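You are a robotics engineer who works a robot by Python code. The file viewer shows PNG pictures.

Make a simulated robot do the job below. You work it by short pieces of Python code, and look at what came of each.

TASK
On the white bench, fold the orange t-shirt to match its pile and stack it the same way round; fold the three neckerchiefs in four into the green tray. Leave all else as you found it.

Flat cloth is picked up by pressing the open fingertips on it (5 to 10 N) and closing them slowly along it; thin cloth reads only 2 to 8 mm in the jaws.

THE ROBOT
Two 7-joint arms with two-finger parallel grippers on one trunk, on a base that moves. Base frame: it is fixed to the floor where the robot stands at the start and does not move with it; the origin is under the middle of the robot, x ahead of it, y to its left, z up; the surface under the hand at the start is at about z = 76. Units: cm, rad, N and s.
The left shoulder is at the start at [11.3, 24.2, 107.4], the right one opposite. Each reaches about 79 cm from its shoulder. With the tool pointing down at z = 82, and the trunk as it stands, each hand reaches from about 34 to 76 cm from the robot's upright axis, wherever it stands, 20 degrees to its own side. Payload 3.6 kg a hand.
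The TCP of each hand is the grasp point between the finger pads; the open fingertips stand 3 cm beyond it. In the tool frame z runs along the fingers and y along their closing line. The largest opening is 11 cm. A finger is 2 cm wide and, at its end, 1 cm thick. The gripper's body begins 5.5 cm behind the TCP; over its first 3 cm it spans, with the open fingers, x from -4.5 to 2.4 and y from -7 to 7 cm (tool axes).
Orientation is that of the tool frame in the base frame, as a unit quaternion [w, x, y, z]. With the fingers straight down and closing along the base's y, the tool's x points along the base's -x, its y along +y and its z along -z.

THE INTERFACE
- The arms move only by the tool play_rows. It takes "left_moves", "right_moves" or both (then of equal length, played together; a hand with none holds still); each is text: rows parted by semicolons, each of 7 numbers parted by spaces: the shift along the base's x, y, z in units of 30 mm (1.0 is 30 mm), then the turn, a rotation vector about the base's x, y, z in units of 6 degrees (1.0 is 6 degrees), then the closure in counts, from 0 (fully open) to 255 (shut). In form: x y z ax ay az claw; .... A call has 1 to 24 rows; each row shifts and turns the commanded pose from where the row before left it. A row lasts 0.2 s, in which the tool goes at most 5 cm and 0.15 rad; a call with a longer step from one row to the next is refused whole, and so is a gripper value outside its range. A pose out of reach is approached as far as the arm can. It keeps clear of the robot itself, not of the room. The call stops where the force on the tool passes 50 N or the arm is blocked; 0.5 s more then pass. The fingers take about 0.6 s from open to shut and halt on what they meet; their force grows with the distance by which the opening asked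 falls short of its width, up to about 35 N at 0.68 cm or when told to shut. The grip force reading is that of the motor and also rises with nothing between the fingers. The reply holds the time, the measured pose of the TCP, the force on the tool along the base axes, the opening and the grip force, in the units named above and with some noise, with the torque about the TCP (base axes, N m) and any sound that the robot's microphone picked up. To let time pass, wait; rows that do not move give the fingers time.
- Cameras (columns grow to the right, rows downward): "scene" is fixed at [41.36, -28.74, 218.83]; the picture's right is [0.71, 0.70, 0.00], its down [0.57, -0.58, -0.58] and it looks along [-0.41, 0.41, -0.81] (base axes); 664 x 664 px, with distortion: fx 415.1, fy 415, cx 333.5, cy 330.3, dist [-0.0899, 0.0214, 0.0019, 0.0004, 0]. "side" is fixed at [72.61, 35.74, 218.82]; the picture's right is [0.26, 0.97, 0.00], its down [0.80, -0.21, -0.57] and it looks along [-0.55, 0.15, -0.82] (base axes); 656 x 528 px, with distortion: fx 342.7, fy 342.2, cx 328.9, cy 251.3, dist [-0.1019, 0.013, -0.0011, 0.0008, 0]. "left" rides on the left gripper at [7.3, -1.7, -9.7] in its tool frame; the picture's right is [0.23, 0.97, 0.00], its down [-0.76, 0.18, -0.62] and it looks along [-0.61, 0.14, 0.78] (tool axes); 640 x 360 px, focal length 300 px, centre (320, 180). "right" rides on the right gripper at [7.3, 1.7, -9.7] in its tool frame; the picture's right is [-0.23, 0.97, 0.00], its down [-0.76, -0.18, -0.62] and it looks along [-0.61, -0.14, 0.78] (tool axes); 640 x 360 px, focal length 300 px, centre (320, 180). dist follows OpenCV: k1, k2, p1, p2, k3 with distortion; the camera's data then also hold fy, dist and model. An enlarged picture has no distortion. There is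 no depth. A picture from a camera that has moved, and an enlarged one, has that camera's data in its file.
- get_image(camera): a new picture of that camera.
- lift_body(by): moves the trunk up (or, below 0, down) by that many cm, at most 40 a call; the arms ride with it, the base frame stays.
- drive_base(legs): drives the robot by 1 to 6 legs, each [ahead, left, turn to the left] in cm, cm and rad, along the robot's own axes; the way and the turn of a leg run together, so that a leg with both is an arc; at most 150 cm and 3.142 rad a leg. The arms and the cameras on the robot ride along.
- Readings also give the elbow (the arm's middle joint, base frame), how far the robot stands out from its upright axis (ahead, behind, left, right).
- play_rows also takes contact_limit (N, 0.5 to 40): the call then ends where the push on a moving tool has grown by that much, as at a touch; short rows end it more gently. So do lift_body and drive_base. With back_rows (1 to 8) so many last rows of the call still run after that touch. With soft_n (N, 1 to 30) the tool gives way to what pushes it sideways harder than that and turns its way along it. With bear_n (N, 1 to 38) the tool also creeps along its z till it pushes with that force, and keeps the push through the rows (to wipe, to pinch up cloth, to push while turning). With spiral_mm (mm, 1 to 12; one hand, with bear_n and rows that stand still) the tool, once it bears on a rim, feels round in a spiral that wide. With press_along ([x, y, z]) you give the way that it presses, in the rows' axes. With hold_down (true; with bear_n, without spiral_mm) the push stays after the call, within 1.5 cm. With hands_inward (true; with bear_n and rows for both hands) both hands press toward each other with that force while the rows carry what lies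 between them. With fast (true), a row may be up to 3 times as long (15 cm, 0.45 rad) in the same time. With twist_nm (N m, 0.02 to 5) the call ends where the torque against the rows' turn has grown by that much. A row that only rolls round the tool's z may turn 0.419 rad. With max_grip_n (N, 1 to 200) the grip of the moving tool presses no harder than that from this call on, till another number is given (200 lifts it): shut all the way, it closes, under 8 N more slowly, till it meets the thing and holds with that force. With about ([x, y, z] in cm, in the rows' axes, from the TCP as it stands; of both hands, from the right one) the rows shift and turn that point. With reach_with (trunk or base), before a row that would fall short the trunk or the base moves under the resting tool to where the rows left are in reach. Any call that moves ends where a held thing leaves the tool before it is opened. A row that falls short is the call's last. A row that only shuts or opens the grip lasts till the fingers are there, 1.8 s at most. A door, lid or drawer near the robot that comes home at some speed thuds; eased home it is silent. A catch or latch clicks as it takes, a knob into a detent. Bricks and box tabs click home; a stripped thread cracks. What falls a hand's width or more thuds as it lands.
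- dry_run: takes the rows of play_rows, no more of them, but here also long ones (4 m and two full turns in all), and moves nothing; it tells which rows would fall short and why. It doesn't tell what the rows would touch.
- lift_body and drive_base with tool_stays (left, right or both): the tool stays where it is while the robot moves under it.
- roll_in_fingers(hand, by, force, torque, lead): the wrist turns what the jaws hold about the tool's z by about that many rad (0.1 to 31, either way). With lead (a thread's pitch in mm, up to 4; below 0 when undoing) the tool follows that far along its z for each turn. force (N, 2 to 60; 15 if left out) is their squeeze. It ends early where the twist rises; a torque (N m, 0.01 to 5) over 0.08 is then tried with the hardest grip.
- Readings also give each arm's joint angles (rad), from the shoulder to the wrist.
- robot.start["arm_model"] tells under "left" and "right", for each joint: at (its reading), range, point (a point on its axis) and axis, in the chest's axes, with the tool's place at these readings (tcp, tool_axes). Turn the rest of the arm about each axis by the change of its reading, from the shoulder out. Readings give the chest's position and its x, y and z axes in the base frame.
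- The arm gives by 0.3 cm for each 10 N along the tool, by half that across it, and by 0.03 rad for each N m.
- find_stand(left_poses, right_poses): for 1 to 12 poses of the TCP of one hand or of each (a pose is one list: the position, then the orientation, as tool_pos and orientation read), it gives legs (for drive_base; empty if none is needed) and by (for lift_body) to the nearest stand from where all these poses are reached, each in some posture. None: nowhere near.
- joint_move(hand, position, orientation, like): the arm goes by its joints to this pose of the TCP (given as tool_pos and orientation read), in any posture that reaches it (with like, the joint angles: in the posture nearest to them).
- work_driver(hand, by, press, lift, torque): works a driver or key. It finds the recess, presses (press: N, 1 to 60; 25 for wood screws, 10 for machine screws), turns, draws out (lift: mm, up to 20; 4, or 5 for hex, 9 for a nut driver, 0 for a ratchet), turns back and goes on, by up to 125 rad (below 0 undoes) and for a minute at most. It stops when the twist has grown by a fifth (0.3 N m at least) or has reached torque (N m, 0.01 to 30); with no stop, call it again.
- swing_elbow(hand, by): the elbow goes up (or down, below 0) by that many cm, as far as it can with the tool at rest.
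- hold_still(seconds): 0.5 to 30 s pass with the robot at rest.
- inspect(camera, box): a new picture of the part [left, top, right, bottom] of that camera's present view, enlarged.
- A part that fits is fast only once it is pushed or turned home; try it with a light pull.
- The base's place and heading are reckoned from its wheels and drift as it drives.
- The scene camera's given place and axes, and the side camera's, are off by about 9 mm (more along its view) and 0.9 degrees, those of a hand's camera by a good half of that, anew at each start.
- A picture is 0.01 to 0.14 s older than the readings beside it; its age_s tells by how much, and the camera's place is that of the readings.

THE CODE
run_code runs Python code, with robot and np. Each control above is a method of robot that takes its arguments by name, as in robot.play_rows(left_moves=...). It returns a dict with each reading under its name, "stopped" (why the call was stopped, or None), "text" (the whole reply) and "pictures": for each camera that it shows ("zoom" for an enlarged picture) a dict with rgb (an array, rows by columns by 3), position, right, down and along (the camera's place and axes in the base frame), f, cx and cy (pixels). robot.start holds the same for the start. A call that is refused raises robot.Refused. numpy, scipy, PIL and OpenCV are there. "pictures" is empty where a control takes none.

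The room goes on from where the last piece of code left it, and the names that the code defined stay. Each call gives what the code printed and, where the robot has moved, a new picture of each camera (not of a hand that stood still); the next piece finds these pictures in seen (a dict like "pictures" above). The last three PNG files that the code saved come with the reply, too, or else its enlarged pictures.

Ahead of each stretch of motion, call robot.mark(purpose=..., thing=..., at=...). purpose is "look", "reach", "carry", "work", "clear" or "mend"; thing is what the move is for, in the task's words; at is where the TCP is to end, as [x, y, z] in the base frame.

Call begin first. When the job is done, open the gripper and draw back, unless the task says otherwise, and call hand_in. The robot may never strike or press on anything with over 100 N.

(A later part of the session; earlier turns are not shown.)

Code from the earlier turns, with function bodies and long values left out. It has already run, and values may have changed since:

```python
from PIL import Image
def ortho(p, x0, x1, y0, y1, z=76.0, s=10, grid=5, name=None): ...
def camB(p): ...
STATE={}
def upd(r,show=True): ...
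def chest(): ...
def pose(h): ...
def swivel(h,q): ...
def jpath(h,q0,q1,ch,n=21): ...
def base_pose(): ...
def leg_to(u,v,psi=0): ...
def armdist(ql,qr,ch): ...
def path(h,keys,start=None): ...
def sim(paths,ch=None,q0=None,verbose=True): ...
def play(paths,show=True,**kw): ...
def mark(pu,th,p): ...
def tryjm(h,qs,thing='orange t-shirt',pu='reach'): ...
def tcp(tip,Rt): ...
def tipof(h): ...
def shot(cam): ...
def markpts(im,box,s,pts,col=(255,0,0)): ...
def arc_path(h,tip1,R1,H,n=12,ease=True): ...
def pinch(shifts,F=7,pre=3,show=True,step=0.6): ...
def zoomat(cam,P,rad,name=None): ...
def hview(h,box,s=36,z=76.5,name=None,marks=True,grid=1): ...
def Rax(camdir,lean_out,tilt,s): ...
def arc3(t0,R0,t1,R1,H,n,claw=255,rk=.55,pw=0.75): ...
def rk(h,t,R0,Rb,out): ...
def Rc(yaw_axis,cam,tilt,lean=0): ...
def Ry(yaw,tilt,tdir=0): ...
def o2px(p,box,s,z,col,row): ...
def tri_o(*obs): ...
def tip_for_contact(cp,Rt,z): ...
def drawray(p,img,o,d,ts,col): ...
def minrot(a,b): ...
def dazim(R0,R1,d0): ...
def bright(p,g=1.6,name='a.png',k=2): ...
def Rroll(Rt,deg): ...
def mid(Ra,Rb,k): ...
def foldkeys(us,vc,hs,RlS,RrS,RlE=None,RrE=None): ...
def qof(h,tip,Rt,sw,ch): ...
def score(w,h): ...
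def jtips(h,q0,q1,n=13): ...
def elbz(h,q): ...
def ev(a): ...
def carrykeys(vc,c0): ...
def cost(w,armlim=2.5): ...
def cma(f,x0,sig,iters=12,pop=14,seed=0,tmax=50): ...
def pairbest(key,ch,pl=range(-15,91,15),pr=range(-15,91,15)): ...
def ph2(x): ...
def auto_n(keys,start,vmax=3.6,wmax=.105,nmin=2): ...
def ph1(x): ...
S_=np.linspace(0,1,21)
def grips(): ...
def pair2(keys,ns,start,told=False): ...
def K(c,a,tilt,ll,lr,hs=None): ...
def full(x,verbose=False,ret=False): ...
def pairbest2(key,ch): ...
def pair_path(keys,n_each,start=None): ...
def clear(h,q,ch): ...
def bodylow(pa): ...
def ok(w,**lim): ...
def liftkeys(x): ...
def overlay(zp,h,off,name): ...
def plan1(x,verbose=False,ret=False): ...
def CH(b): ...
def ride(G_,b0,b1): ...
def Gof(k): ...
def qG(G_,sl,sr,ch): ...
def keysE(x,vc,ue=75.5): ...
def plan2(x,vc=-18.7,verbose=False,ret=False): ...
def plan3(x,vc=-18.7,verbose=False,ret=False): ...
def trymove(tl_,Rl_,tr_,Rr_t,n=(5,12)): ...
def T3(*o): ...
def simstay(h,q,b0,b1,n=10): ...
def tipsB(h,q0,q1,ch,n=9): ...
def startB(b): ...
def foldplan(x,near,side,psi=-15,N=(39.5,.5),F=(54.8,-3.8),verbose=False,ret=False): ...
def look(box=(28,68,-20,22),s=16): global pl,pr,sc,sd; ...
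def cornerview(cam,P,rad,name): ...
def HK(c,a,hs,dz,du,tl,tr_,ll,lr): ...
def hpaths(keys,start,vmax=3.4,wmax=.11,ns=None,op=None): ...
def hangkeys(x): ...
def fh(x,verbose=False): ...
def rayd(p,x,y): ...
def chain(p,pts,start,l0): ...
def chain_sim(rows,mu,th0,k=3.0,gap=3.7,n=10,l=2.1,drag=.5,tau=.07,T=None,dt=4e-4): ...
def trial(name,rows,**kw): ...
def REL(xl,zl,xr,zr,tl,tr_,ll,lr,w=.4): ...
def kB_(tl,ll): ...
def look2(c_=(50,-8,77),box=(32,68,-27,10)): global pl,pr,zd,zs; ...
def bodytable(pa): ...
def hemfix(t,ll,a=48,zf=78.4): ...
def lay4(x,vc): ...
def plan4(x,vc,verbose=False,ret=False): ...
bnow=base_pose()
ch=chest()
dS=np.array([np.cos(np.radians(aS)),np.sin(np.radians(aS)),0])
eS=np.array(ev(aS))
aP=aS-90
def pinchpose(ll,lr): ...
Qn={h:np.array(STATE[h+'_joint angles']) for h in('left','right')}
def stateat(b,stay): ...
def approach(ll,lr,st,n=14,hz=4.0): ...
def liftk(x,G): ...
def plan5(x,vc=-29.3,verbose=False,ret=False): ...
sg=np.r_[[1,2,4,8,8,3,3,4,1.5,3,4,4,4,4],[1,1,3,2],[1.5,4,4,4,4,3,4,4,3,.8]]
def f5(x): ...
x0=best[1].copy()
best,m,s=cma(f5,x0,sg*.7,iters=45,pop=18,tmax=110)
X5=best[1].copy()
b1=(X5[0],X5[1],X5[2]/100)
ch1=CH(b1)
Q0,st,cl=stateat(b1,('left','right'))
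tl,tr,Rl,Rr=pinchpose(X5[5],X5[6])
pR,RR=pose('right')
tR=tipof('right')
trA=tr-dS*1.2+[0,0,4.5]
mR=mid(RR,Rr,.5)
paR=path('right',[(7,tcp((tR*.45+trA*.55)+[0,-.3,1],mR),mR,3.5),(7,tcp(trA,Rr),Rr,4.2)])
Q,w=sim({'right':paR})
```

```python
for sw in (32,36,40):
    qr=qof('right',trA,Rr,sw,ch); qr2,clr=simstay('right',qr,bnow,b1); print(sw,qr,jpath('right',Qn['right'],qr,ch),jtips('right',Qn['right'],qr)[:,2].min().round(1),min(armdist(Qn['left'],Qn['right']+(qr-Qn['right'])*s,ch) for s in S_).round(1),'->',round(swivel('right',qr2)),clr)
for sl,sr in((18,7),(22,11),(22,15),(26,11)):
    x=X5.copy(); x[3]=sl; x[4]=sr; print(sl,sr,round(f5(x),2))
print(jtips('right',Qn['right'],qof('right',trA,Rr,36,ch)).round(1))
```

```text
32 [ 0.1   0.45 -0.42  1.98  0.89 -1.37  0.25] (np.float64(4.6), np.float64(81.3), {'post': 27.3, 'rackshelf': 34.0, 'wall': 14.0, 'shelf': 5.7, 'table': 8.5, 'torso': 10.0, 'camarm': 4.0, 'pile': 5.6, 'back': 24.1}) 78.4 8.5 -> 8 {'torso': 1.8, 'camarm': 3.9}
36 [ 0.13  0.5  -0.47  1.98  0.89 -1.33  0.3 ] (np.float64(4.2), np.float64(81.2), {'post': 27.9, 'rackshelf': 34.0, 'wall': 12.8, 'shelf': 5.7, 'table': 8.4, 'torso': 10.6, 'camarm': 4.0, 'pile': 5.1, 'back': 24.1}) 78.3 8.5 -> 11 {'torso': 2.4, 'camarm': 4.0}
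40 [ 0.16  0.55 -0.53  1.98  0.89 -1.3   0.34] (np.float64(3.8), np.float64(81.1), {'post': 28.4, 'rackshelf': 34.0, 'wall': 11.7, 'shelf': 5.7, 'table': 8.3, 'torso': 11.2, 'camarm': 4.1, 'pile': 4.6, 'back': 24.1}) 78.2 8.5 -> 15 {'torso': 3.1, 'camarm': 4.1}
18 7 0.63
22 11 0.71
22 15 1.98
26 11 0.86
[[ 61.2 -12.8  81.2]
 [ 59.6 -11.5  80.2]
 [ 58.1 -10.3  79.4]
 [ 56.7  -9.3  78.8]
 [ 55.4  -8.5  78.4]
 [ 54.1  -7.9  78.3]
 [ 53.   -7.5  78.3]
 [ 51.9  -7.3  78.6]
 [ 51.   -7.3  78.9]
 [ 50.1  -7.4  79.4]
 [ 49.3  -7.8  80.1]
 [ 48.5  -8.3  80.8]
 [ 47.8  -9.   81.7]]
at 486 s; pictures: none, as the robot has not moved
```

```python
trA=tr-dS*1.6+[0,0,7]; qr=qof('right',trA,Rr,36,ch); jp=jpath('right',Qn['right'],qr,ch); zmin=jtips('right',Qn['right'],qr)[:,2].min(); qr2,clr=simstay('right',qr,bnow,b1); print(qr,jp,zmin,swivel('right',qr2),clr)
if zmin>79 and min(jp[2].values())>3 and min(clr.values())>1.5:
    r=tryjm('right',[qr],thing='yellow neckerchief',pu='reach')
    if r and not r['stopped']:
        print(swivel('right',np.array(STATE['right_joint angles'])))
        mark('reach','yellow neckerchief',tcp(trA,Rr)); r=upd(robot.drive_base(legs=[leg_to(*b1)],tool_stays='both')); print(base_pose(),[swivel(h,np.array(STATE[h+'_joint angles'])) for h in('left','right')],chest()[0],CH(base_pose())[0])
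        look2(c_=(51,-6,77))
```

```text
[ 0.13  0.52 -0.44  2.06  0.94 -1.43  0.35] (np.float64(4.5), np.float64(82.2), {'post': 27.8, 'rackshelf': 34.0, 'wall': 12.4, 'shelf': 5.7, 'table': 9.5, 'torso': 10.8, 'camarm': 3.8, 'pile': 5.7, 'back': 24.1}) 79.24689716086161 12.106170395379092 {'torso': 2.7, 'camarm': 3.6}
l tcp [42.02  7.99 85.07] z [ 0.73  0.08 -0.68] y [-0.53 -0.55 -0.64] open 2.23 grip 0.0 F [ 0.89 -0.14 -0.3 ] 
    q [ 0.46  0.3  -1.24  1.89  0.19 -1.73 -2.42] elb [15. 32. 97.] torso 4.7
r tcp [ 46.27 -10.58  86.63] z [ 0.39  0.43 -0.81] y [-0.74  0.68  0.  ] open 2.54 grip 0.0 F [-0.21 -0.07  0.3 ] 
    q [ 0.14  0.53 -0.46  2.07  0.94 -1.42  0.37] elb [ 18. -38.  97.] camarm 4.0
accepted [ 0.13  0.52 -0.44  2.06  0.94 -1.43  0.35] 488.2
37.4438350473301
l tcp [42.05  8.27 85.03] z [ 0.73  0.08 -0.68] y [-0.53 -0.55 -0.64] open 2.23 grip 0.1 F [ 0.91 -0.65  0.2 ] 
    q [ 0.18  0.8  -1.04  2.23  0.17 -1.76 -2.13] elb [ 20.  34. 102.] torso 4.0
r tcp [ 46.44 -10.22  86.62] z [ 0.39  0.43 -0.81] y [-0.74  0.68 -0.  ] open 2.54 grip 0.0 F [-0.11 -0.08  0.  ] 
    q [ 0.45  0.08 -0.82  1.7   0.85 -1.5   0.29] elb [ 16. -35.  96.] torso 3.1
(np.float64(2.871272968729555), np.float64(-8.187160163270471), np.float64(-0.194824961931484)) [np.float64(47.346232089228664), np.float64(14.04814943492553)] [  6.62  -8.52 125.  ] [  6.47  -8.9  124.95]
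at 492 s; pictures: scene, right, left, side, o.png, h.png
```

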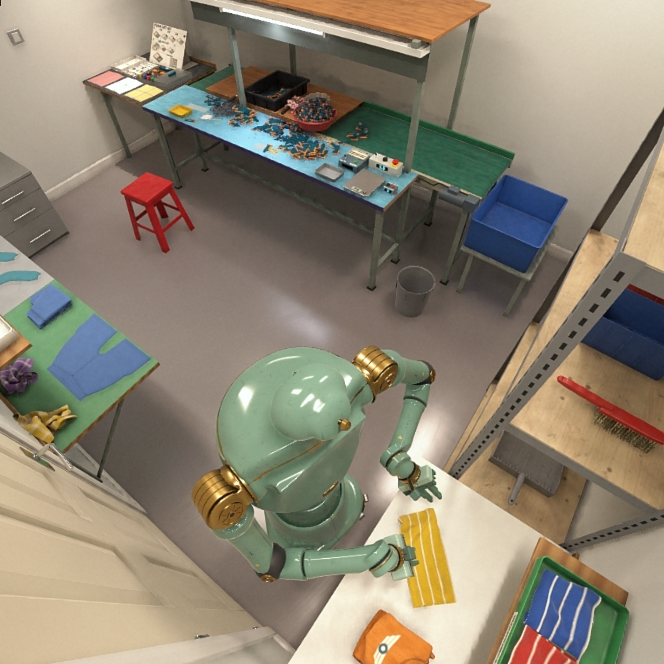

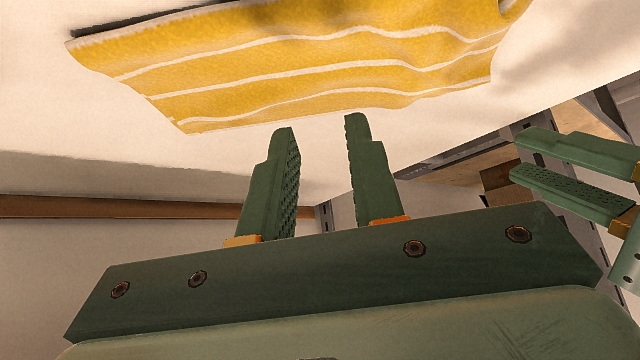

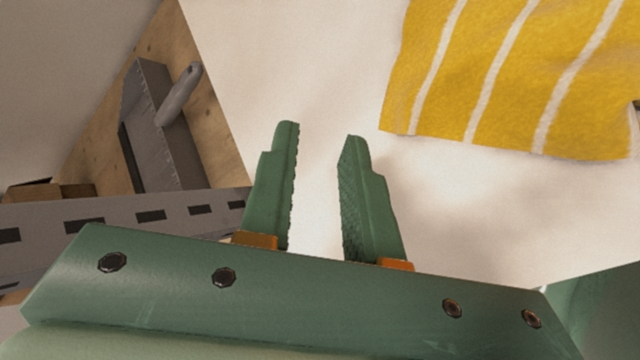

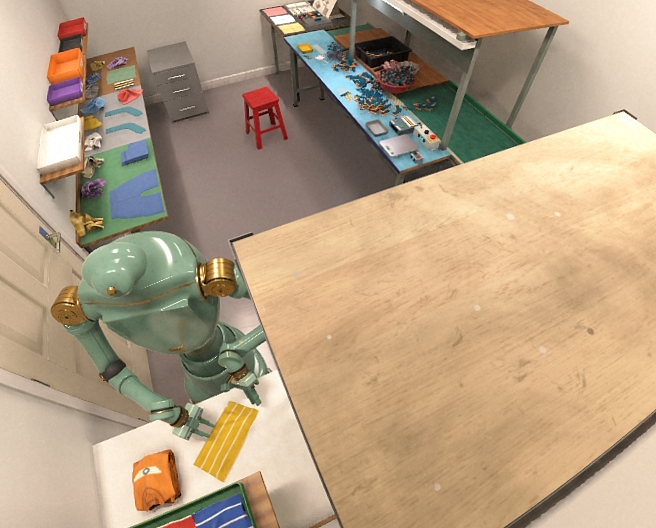

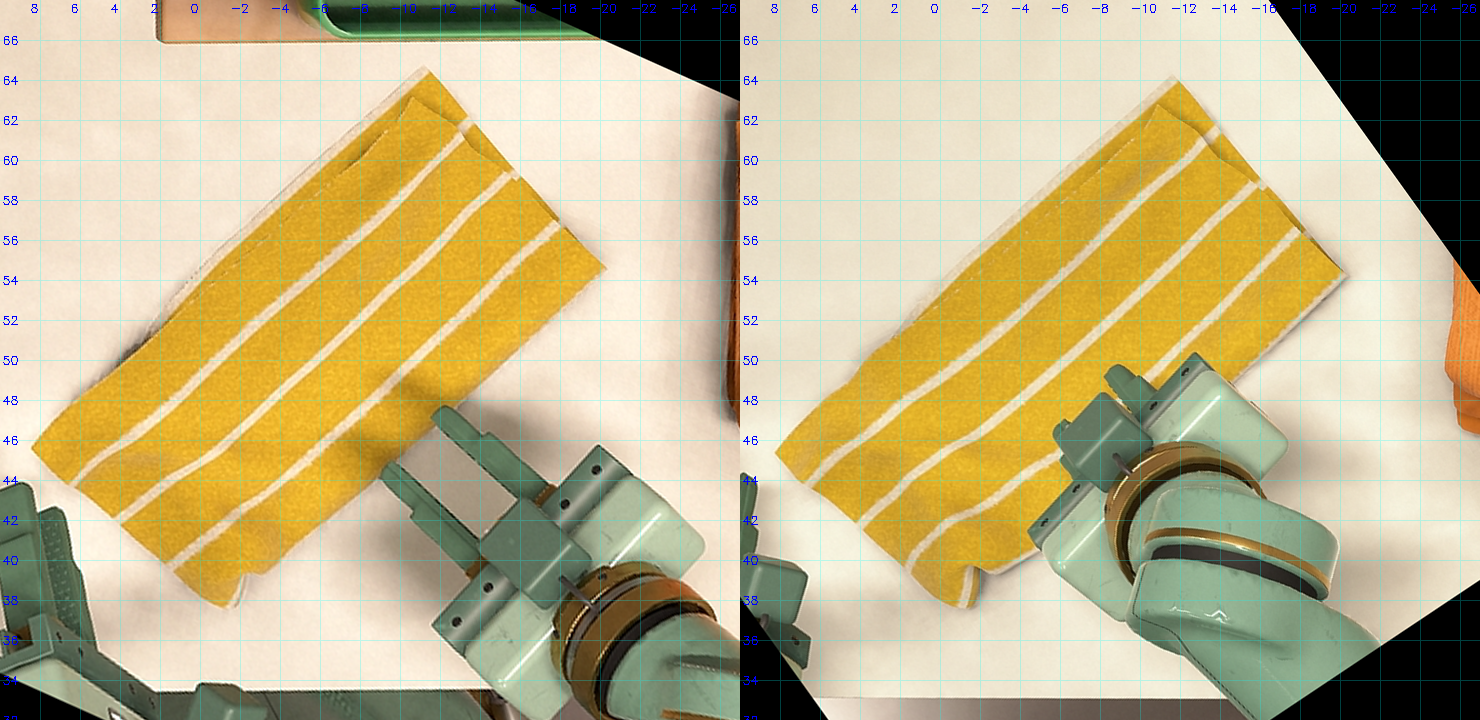

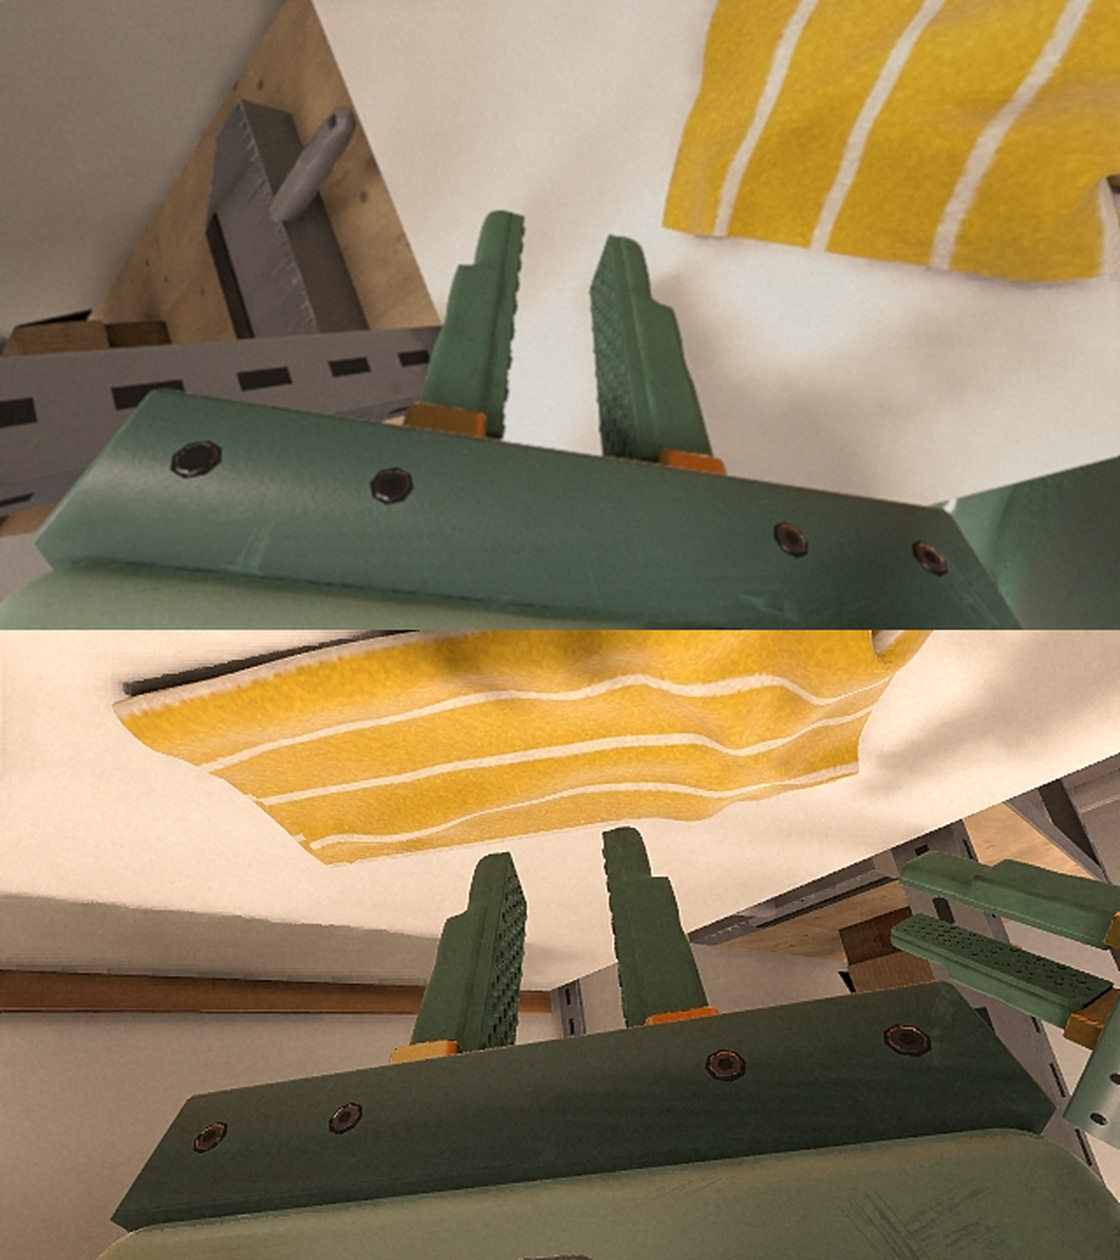

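```python
ch=chest(); Qn={h:np.array(STATE[h+'_joint angles']) for h in('left','right')}
tlA=tl+dS*.3+[0,0,4.3]; ql=qof('left',tlA,Rl,22,ch); jp=jpath('left',Qn['left'],ql,ch); zmin=jtips('left',Qn['left'],ql)[:,2].min(); da=min(armdist(Qn['left']+(ql-Qn['left'])*s,Qn['right'],ch) for s in S_); print(ql,jp,zmin,da)
if zmin>79 and min(jp[2].values())>3 and da>1.5:
    r=tryjm('left',[ql],thing='yellow neckerchief',pu='reach'); print(swivel('left',np.array(STATE['left_joint angles'])))
    box=(35,67,-23,11); a=ortho(shot('left'),*box,z=76.6,s=21,grid=2); b=ortho(shot('right'),*box,z=76.6,s=21,grid=2)
    markpts(a,box,21,[tl+eS*1.8,tl-eS*1.8]); markpts(b,box,21,[tr+eS*2.1,tr-eS*2.1]); Image.fromarray(np.hstack([a,b])).save('o.png')
```

```text
[ 0.62  0.13 -0.63  1.44  1.06 -2.26 -0.73] (np.float64(4.5), np.float64(82.7), {'post': 8.1, 'rackshelf': 20.6, 'wall': 44.5, 'shelf': 12.3, 'table': 8.0, 'torso': 4.0, 'camarm': 4.5, 'pile': 16.3, 'back': 31.5}) 80.03949300573436 3.3369950696026827
l tcp [53.51 -3.87 84.08] z [ 0.11  0.12 -0.99] y [ 0.74 -0.68 -0.  ] open 2.23 grip 0.0 F [ 0.46 -0.28  0.2 ] 
    q [ 0.62  0.13 -0.63  1.44  1.07 -2.27 -0.72] elb [31. 14. 99.] camarm 4.5
r tcp [ 46.43 -10.23  86.62] z [ 0.39  0.43 -0.81] y [-0.74  0.68 -0.  ] open 2.54 grip 0.1 F [-0.11 -0.08 -0.1 ] 
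    q [ 0.45  0.08 -0.82  1.7   0.85 -1.5   0.28] elb [ 16. -35.  96.] torso 3.1
accepted [ 0.62  0.13 -0.63  1.44  1.06 -2.26 -0.73] 493.9
22.2379157004652
at 494 s; pictures: scene, left, side, o.png
```

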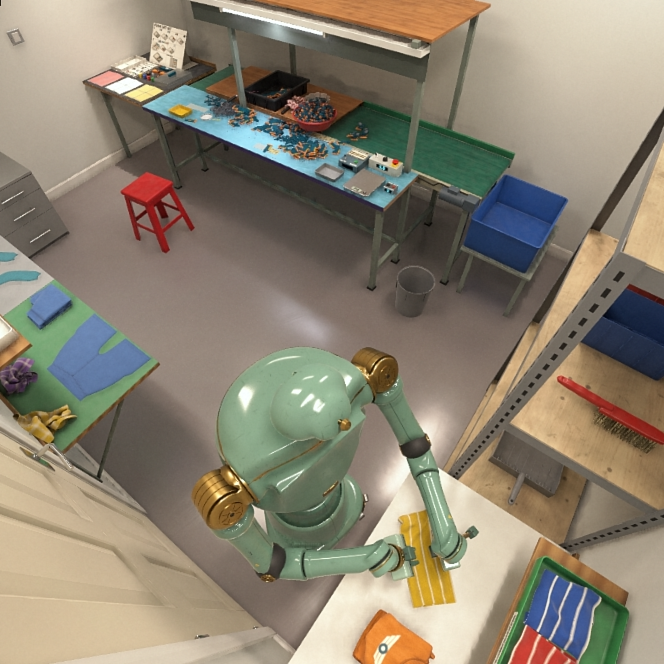

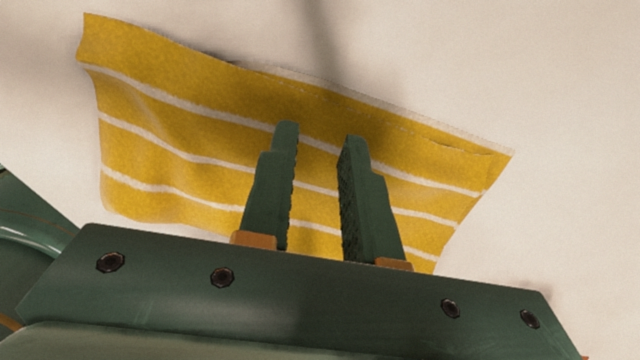

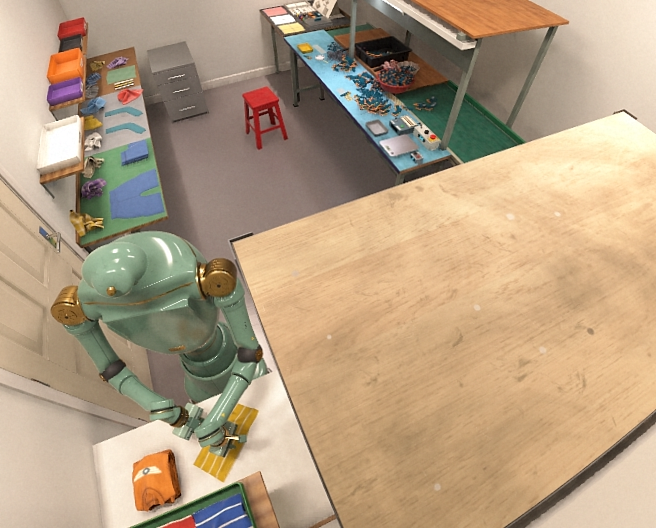

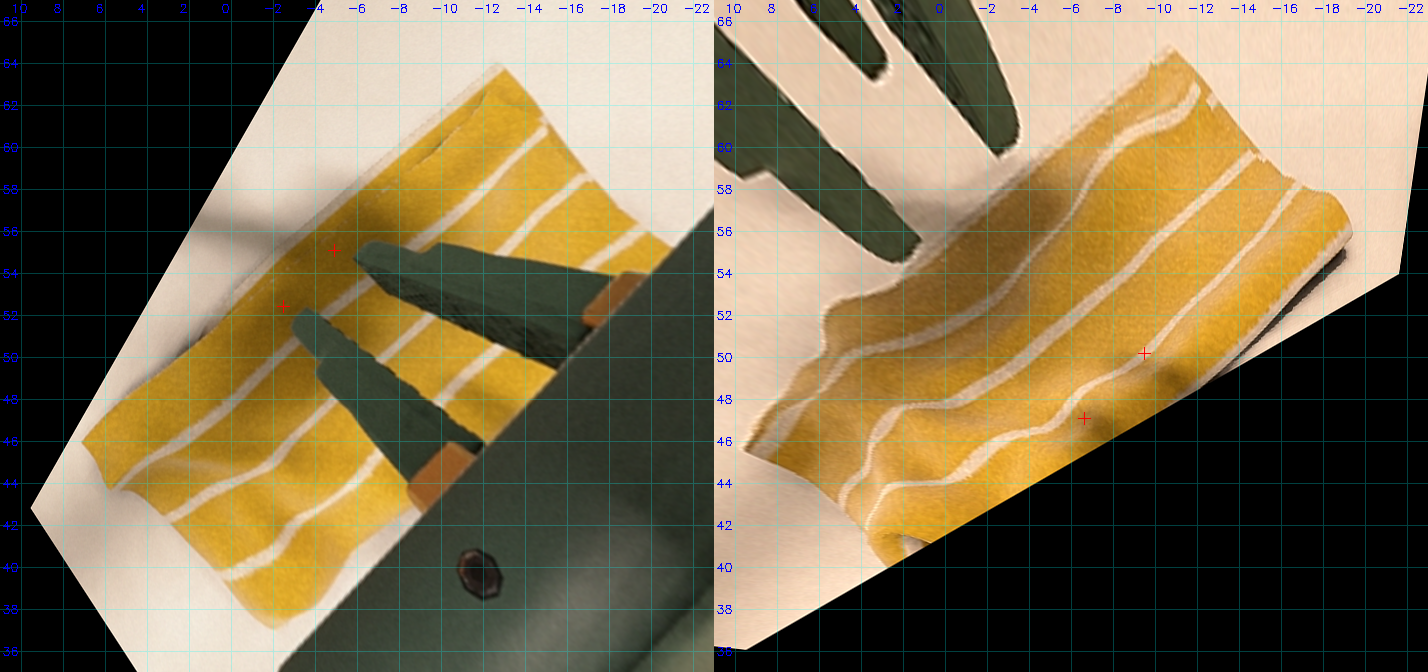

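```python
tl2=tl+eS*.1-dS*.1; tr2=tr+eS*.3
pl_=path('left',[(3,tcp(tl2+[0,0,2.4],Rl),Rl,3.5),(2,tcp(tl2+[0,0,.8],Rl),Rl,3.5)]); pr_=path('right',[(3,tcp(tr2-dS*.2+[0,0,2.6],Rr),Rr,4.2),(2,tcp(tr2+[0,0,.8],Rr),Rr,4.2)])
Q,w=sim({'left':pl_,'right':pr_})
if ok(w,table=0):
    mark('reach','yellow neckerchief',tcp(tr2,Rr)); r=play({'left':pl_,'right':pr_},show=False); print(r['stopped'])
    if not r['stopped']:
        mark('work','yellow neckerchief',tcp(tr2,Rr)); r=pinch({'left':np.zeros(3),'right':np.zeros(3)},F=8,pre=4,step=.55); print(tipof('left'),tipof('right'))
        zl=zoomat('left',tipof('left'),6); bright(zl,1.6,'a.png'); zr=zoomat('right',tipof('right'),6); bright(zr,1.6,'b.png'); zd=zoomat('side',[51,-6,78],17,'c.png')
```

```text
sim 5 rows {'l.camarm': (4.55, 1), 'r.torso': (2.35, 5), 'r.camarm': (3.98, 1), 'arms': (1.73, 5)}
    left [ 0.61  0.14 -0.69  1.34  0.97 -2.08 -0.8 ] sw 25
    right [ 0.45  0.05 -0.86  1.46  0.75 -1.23  0.14] sw 14
None
   left_mean force : [0.27, -0.57, 7.15]
   right_mean force : [0.5, 0.67, 7.4]
   left joints allow a turn about the tool's z of : [2.269, -2.269]
   right joints allow a turn about the tool's z of : [0.873, -4.887]
l tcp [53.3  -4.13 79.52] z [ 0.12  0.12 -0.99] y [ 0.74 -0.68  0.01] open 0.47 grip 4.4 F [-0.06 -0.39  7.8 ] 
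    q [ 0.61  0.15 -0.71  1.32  0.94 -2.02 -0.83] elb [31. 14. 99.] camarm 4.9
r tcp [47.25 -9.05 79.6 ] z [ 0.4   0.43 -0.81] y [-0.74  0.67 -0.  ] open 0.2 grip 35.0 F [1.13 0.73 8.1 ] 
    q [ 0.45  0.04 -0.87  1.43  0.74 -1.19  0.12] elb [ 16. -34.  96.] torso 2.3
[53.65 -3.78 76.56] [48.44 -7.75 77.17]
at 503 s; pictures: scene, right, left, side, a.png, b.png, c.png
```

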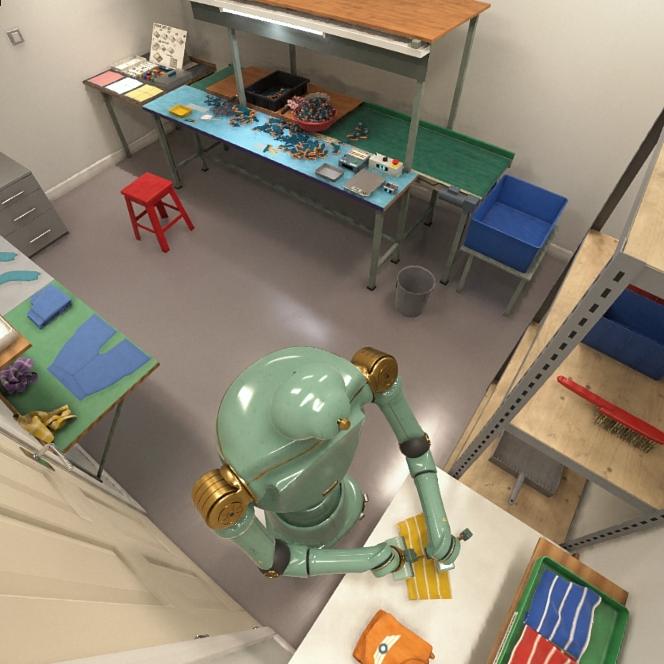

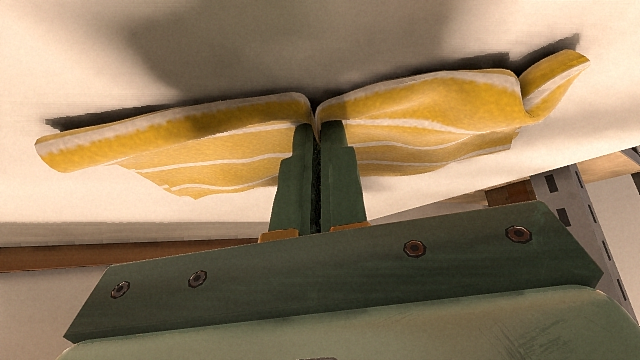

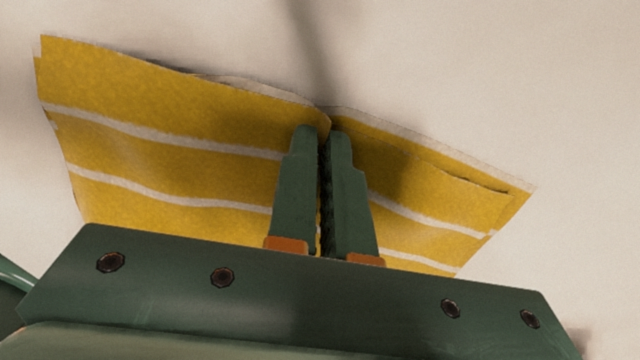

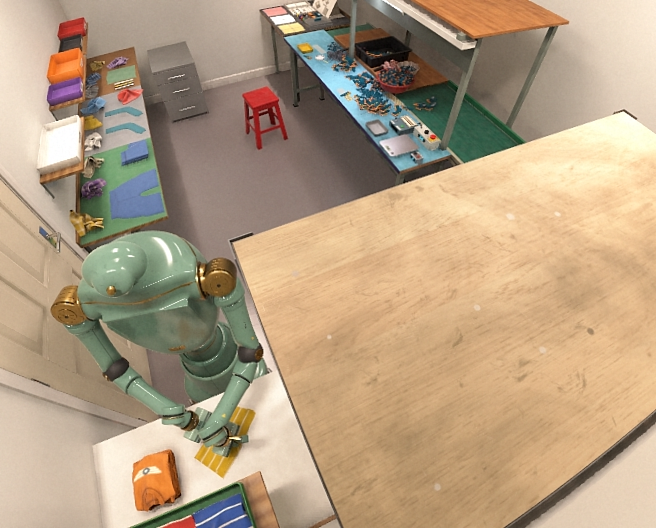

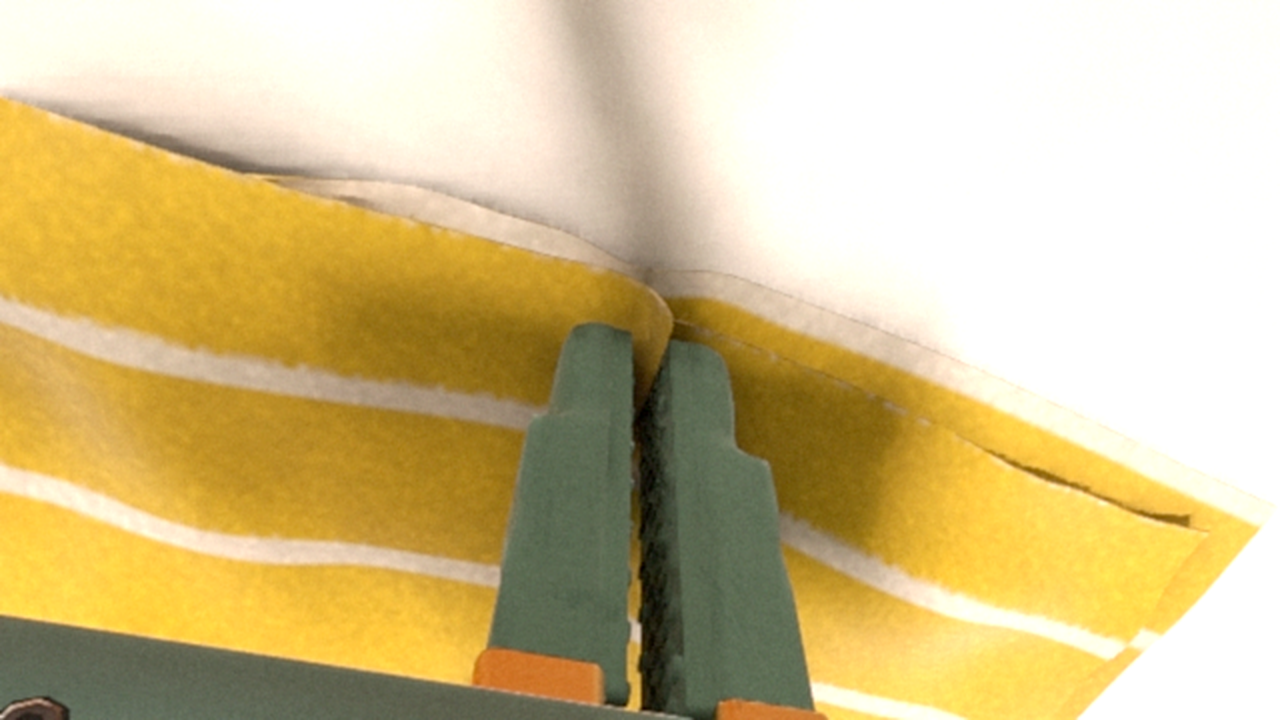

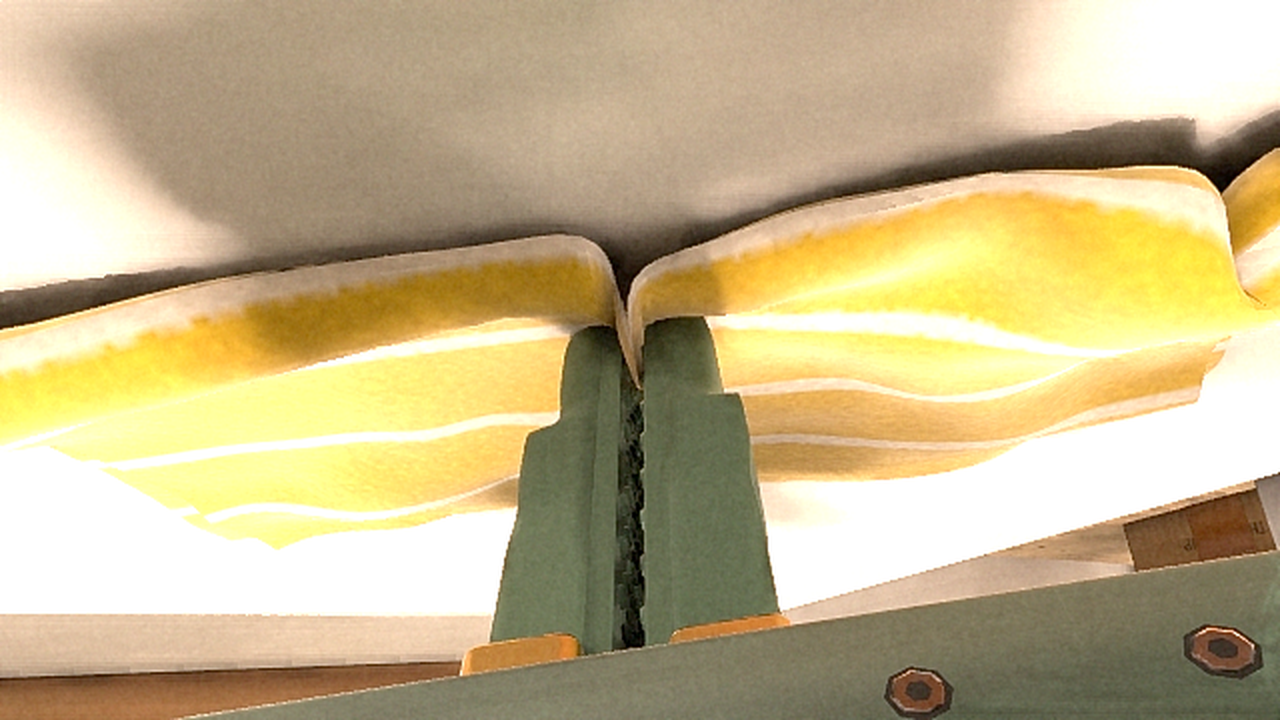

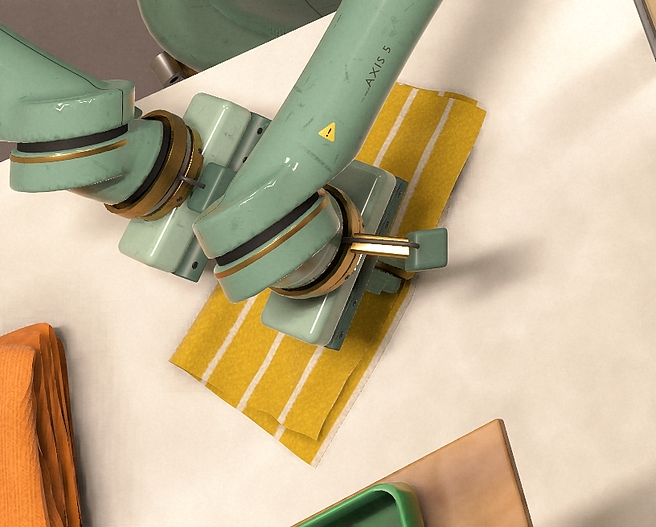

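```python
LOFF=np.array([0,-1.2,0]); G=grips(); HS=np.linalg.norm(G[0]-G[1])/2-.02; print(G[0],G[1],HS); b1=base_pose(); ch1=chest(); Qn={h:np.array(STATE[h+'_joint angles']) for h in('left','right')}
def plan6(x,vc=-29.3,verbose=False,ret=False):
    k1=liftk(np.r_[0,0,0,0,0,X5[5:7],x[:7]],G); pp=pair2(k1,auto_n(k1,G,vmax=5.,wmax=.18),G); Q,w=sim(pp,ch=ch1,q0=Qn,verbose=verbose)
    y=x[7:]; b2=(y[0],y[1],y[2]/100); G2=ride(Gof(k1[-1]),b1,b2); kE=lay4(np.r_[y[:4],0,y[4:],0],vc); p2=pair2(kE,auto_n(kE,G2,vmax=5.,wmax=.2,nmin=1),G2); Q2,w2=sim(p2,ch=CH(b2),q0=Q,verbose=verbose)
    if ret: return k1,kE,b2,G2,Q,Q2
    w2=dict(w2); w=dict(w); c=(G2[0]+G2[1])/2
    for h in 'lr': w2[h+'.shelf']=(w2[h+'.shelf'][0]+.5,0); w[h+'.table']=(9,0)
    reg=max(0,y[0]-11.5)**2+.02*y[4]**2+.002*((y[1]+12)**2+(y[0]-6)**2)+.0005*(y[7]**2+y[5]**2+y[10]**2)+max(0,y[13]-62.5)**2+.003*y[12]**2+.01*max(0,74-y[9])**2+.01*max(0,y[9]-80)**2
    reg+=.003*(x[0]-aP-5)**2+.002*(x[4]-70)**2+.3*max(0,c[0]-62)**2+.01*max(0,abs(c[1]-y[3])-4)**2+.002*max(0,x[6]-33)**2+.004*max(0,y[3]+19)**2
    return cost(w,armlim=1.9)+cost(w2,armlim=1.9)+reg+max(0,1.8-min(bodylow(p2['left'][-6:]),bodylow(p2['right'][-6:])))**2*3
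x0=X5[7:].copy(); print(plan6(x0,verbose=True))
best,m,s=cma(plan6,x0,sg[7:]*.6,iters=45,pop=18,tmax=110); print(round(best[0],2),best[1]); plan6(best[1],verbose=True)
```

```text
[53.53 -2.7  77.55] [48.44 -7.75 77.17] 3.5734580747482605
sim 10 rows {'l.camarm': (3.15, 5), 'l.turn': (-0.02, 5), 'r.torso': (2.99, 1), 'r.camarm': (3.67, 3), 'r.step': (-0.0, 2), 'r.turn': (-0.03, 3), 'arms': (3.13, 1)}
    left [ 0.36  0.37 -0.65  2.19  0.1  -1.49 -0.28] sw 25
    right [ 0.72  0.35 -0.91  1.78  0.86 -0.7  -1.09] sw 39
sim 19 rows {'l.shelf': (1.96, 18), 'l.torso': (3.77, 6), 'l.camarm': (3.4, 19), 'l.step': (-1.44, 4), 'l.turn': (-0.03, 17), 'r.wall': (2.7, 1), 'r.shelf': (3.48, 18), 'r.camarm': (3.91, 6), 'r.step': (-1.43, 4), 'r.turn': (-0.03, 17), 'arms': (1.76, 6)}
    left [ 1.37 -0.22 -0.35  0.9   1.02 -1.93 -0.36] sw 13
    right [ 1.47  0.04 -0.58  0.9   1.41 -2.04 -0.58] sw 32
1.80671668290799
0.66 [-37.26  58.3   -6.8   -4.65  69.5   -9.85  35.26   6.75 -12.92 -17.61 -14.9   -0.83 -21.22  11.48 -19.62   8.32  77.69  -5.09  21.99  -1.18  60.49]
sim 10 rows {'l.camarm': (3.43, 5), 'l.turn': (-0.02, 3), 'r.torso': (2.83, 1), 'r.camarm': (3.43, 3), 'r.step': (-0.02, 2), 'r.turn': (-0.02, 3), 'arms': (2.93, 1)}
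    left [ 0.32  0.37 -0.55  2.15  0.12 -1.31 -0.46] sw 25
    right [ 0.72  0.28 -0.99  1.81  0.39 -0.81 -0.63] sw 37
sim 19 rows {'l.shelf': (2.1, 18), 'l.torso': (2.8, 6), 'l.camarm': (3.35, 19), 'l.step': (-1.51, 4), 'l.turn': (-0.03, 17), 'r.wall': (3.63, 1), 'r.shelf': (3.52, 18), 'r.camarm': (3.79, 6), 'r.step': (-1.48, 4), 'r.turn': (-0.03, 17), 'arms': (1.91, 18)}
    left [ 1.38 -0.26 -0.29  0.88  0.94 -1.97 -0.35] sw 9
    right [ 1.49  0.04 -0.64  0.89  1.42 -2.02 -0.57] sw 35
at 503 s; pictures: none, as the robot has not moved
```

```python
X6=best[1].copy(); k1,kE,b2,G2,_,_=plan6(X6,ret=True); n1=auto_n(k1,G,vmax=3.0,wmax=.1); print(n1)
Q,w=sim(pair2(k1,n1,G)); pt=pair2(k1,n1,G,told=True); k=n1[0]
if ok(w,table=0):
    mark('work','yellow neckerchief',pt['right'][k][0]); r=play({h:pa[:k+1] for h,pa in pt.items()})
    zd=zoomat('side',[51,-6,80],15,'d.png'); bright(shot('left'),1.3,'a.png',2); bright(shot('right'),1.3,'b.png',2)
```

```text
[3, 6, 9]
sim 18 rows {'l.camarm': (3.4, 9), 'r.torso': (2.65, 1), 'r.camarm': (3.39, 6), 'arms': (2.76, 1)}
    left [ 0.33  0.38 -0.57  2.15  0.12 -1.32 -0.44] sw 26
    right [ 0.73  0.29 -1.    1.81  0.38 -0.8  -0.62] sw 38
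   left joints allow a turn about the tool's z of : [2.443, -1.92]
   right joints allow a turn about the tool's z of : [1.047, -5.061]
l tcp [53.13 -3.55 87.13] z [ 0.03  0.05 -1.  ] y [ 0.8  -0.61 -0.01] open 0.2 grip 34.7 F [ 0.17 -0.23 -0.4 ] 
    q [ 0.62  0.11 -0.51  1.51  1.26 -2.49 -0.55] elb [31. 13. 99.] camarm 4.1
r tcp [47.73 -9.58 87.64] z [ 0.34  0.46 -0.82] y [-0.8   0.61  0.01] open 0.2 grip 35.2 F [-0.38  0.16 -0.4 ] 
    q [ 0.53  0.07 -0.83  1.63  0.96 -1.51  0.21] elb [ 19. -36.  97.] torso 3.4
at 505 s; pictures: scene, right, left, side, d.png, a.png, b.png
```

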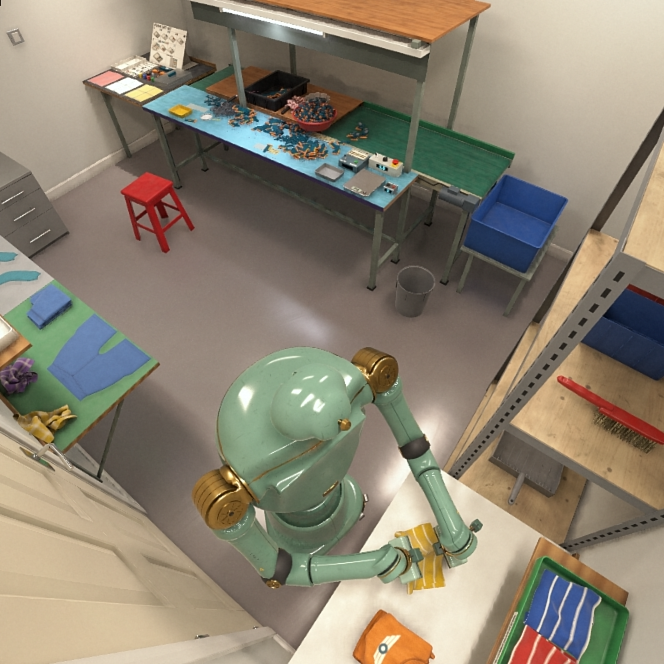

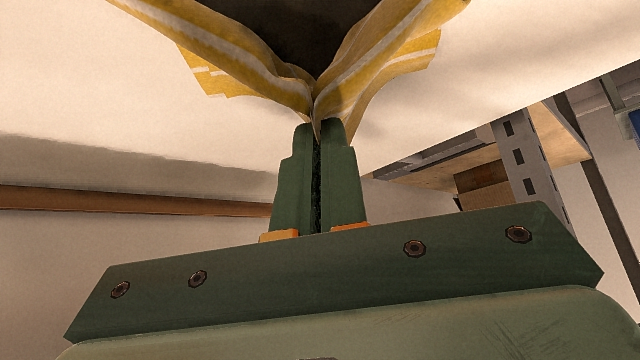

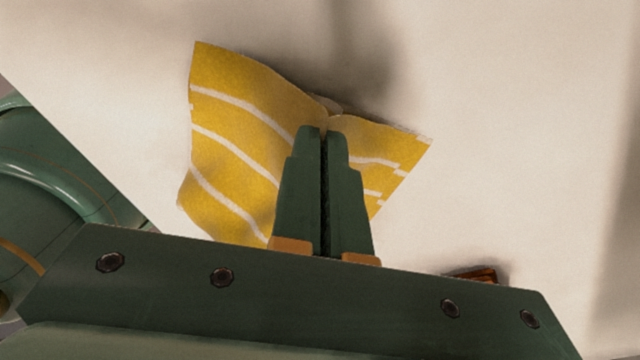

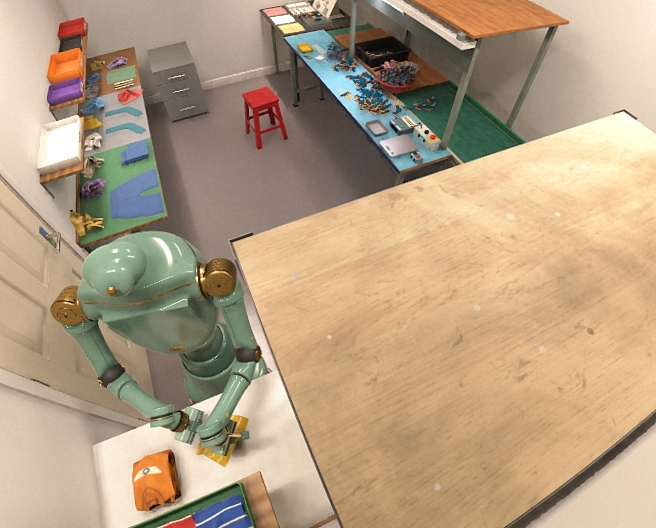

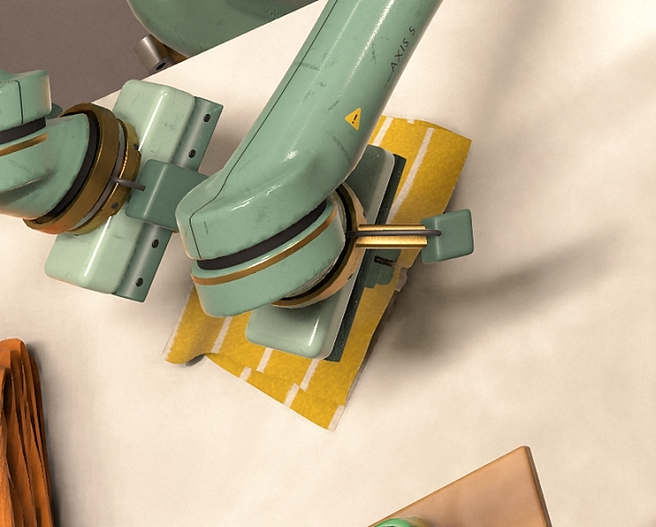

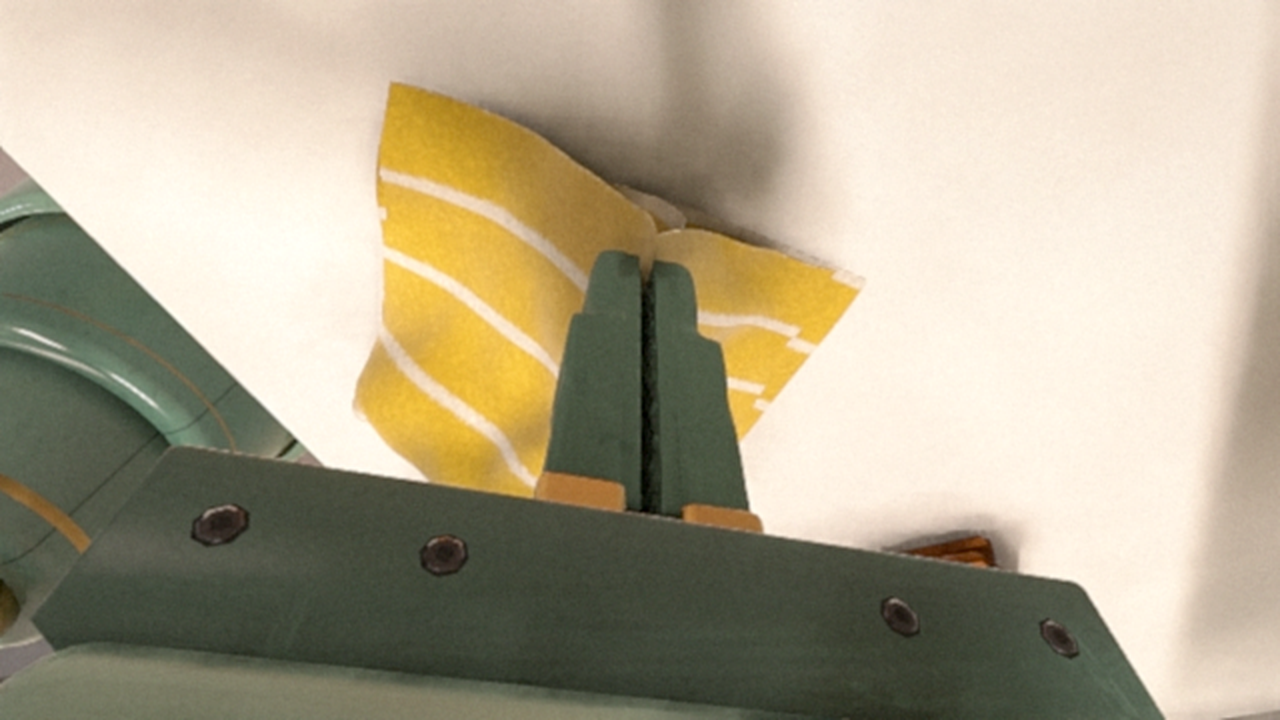

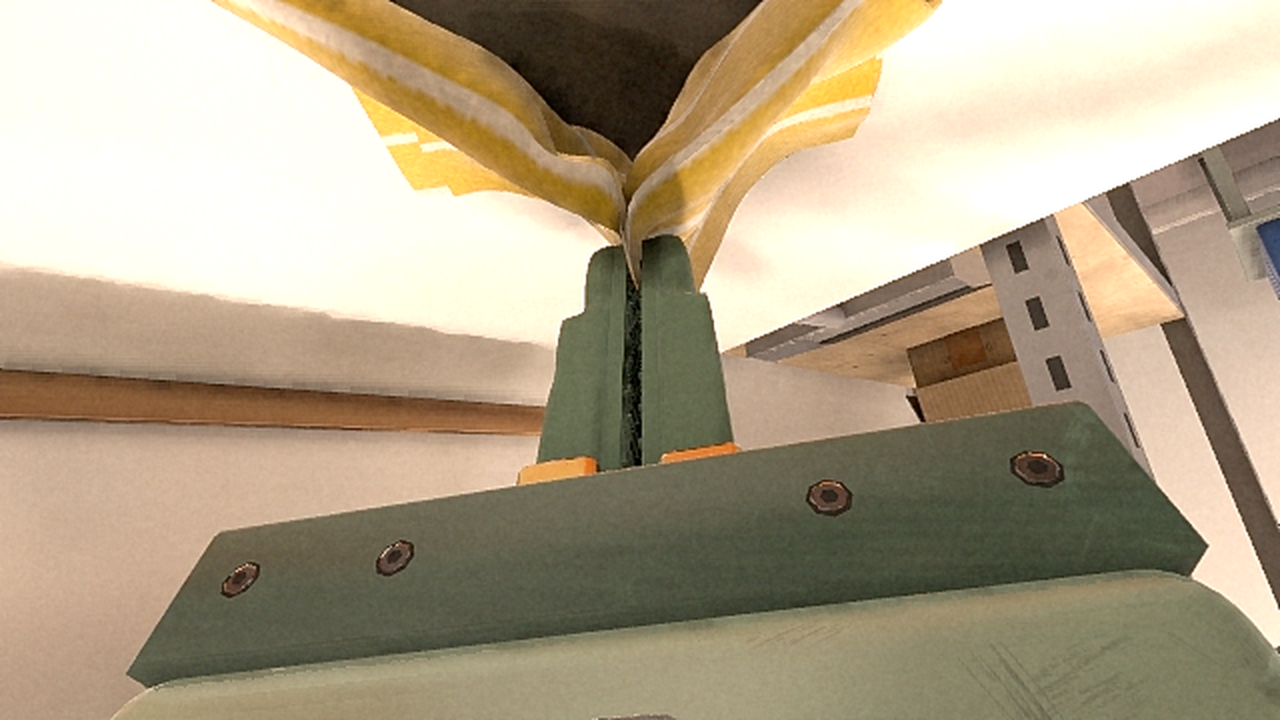

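```python
z=camB(robot.inspect(camera='left',box=[270,70,380,150])['pictures']['zoom']); bright(z,1.7,'a.png',2)
z=camB(robot.inspect(camera='right',box=[220,0,410,130])['pictures']['zoom']); bright(z,2.4,'b.png',2)
zd=zoomat('side',[54,-2,81],7); bright(zd,1.4,'d.png',2)
```

```text
at 505 s; pictures: a.png, b.png, d.png
```

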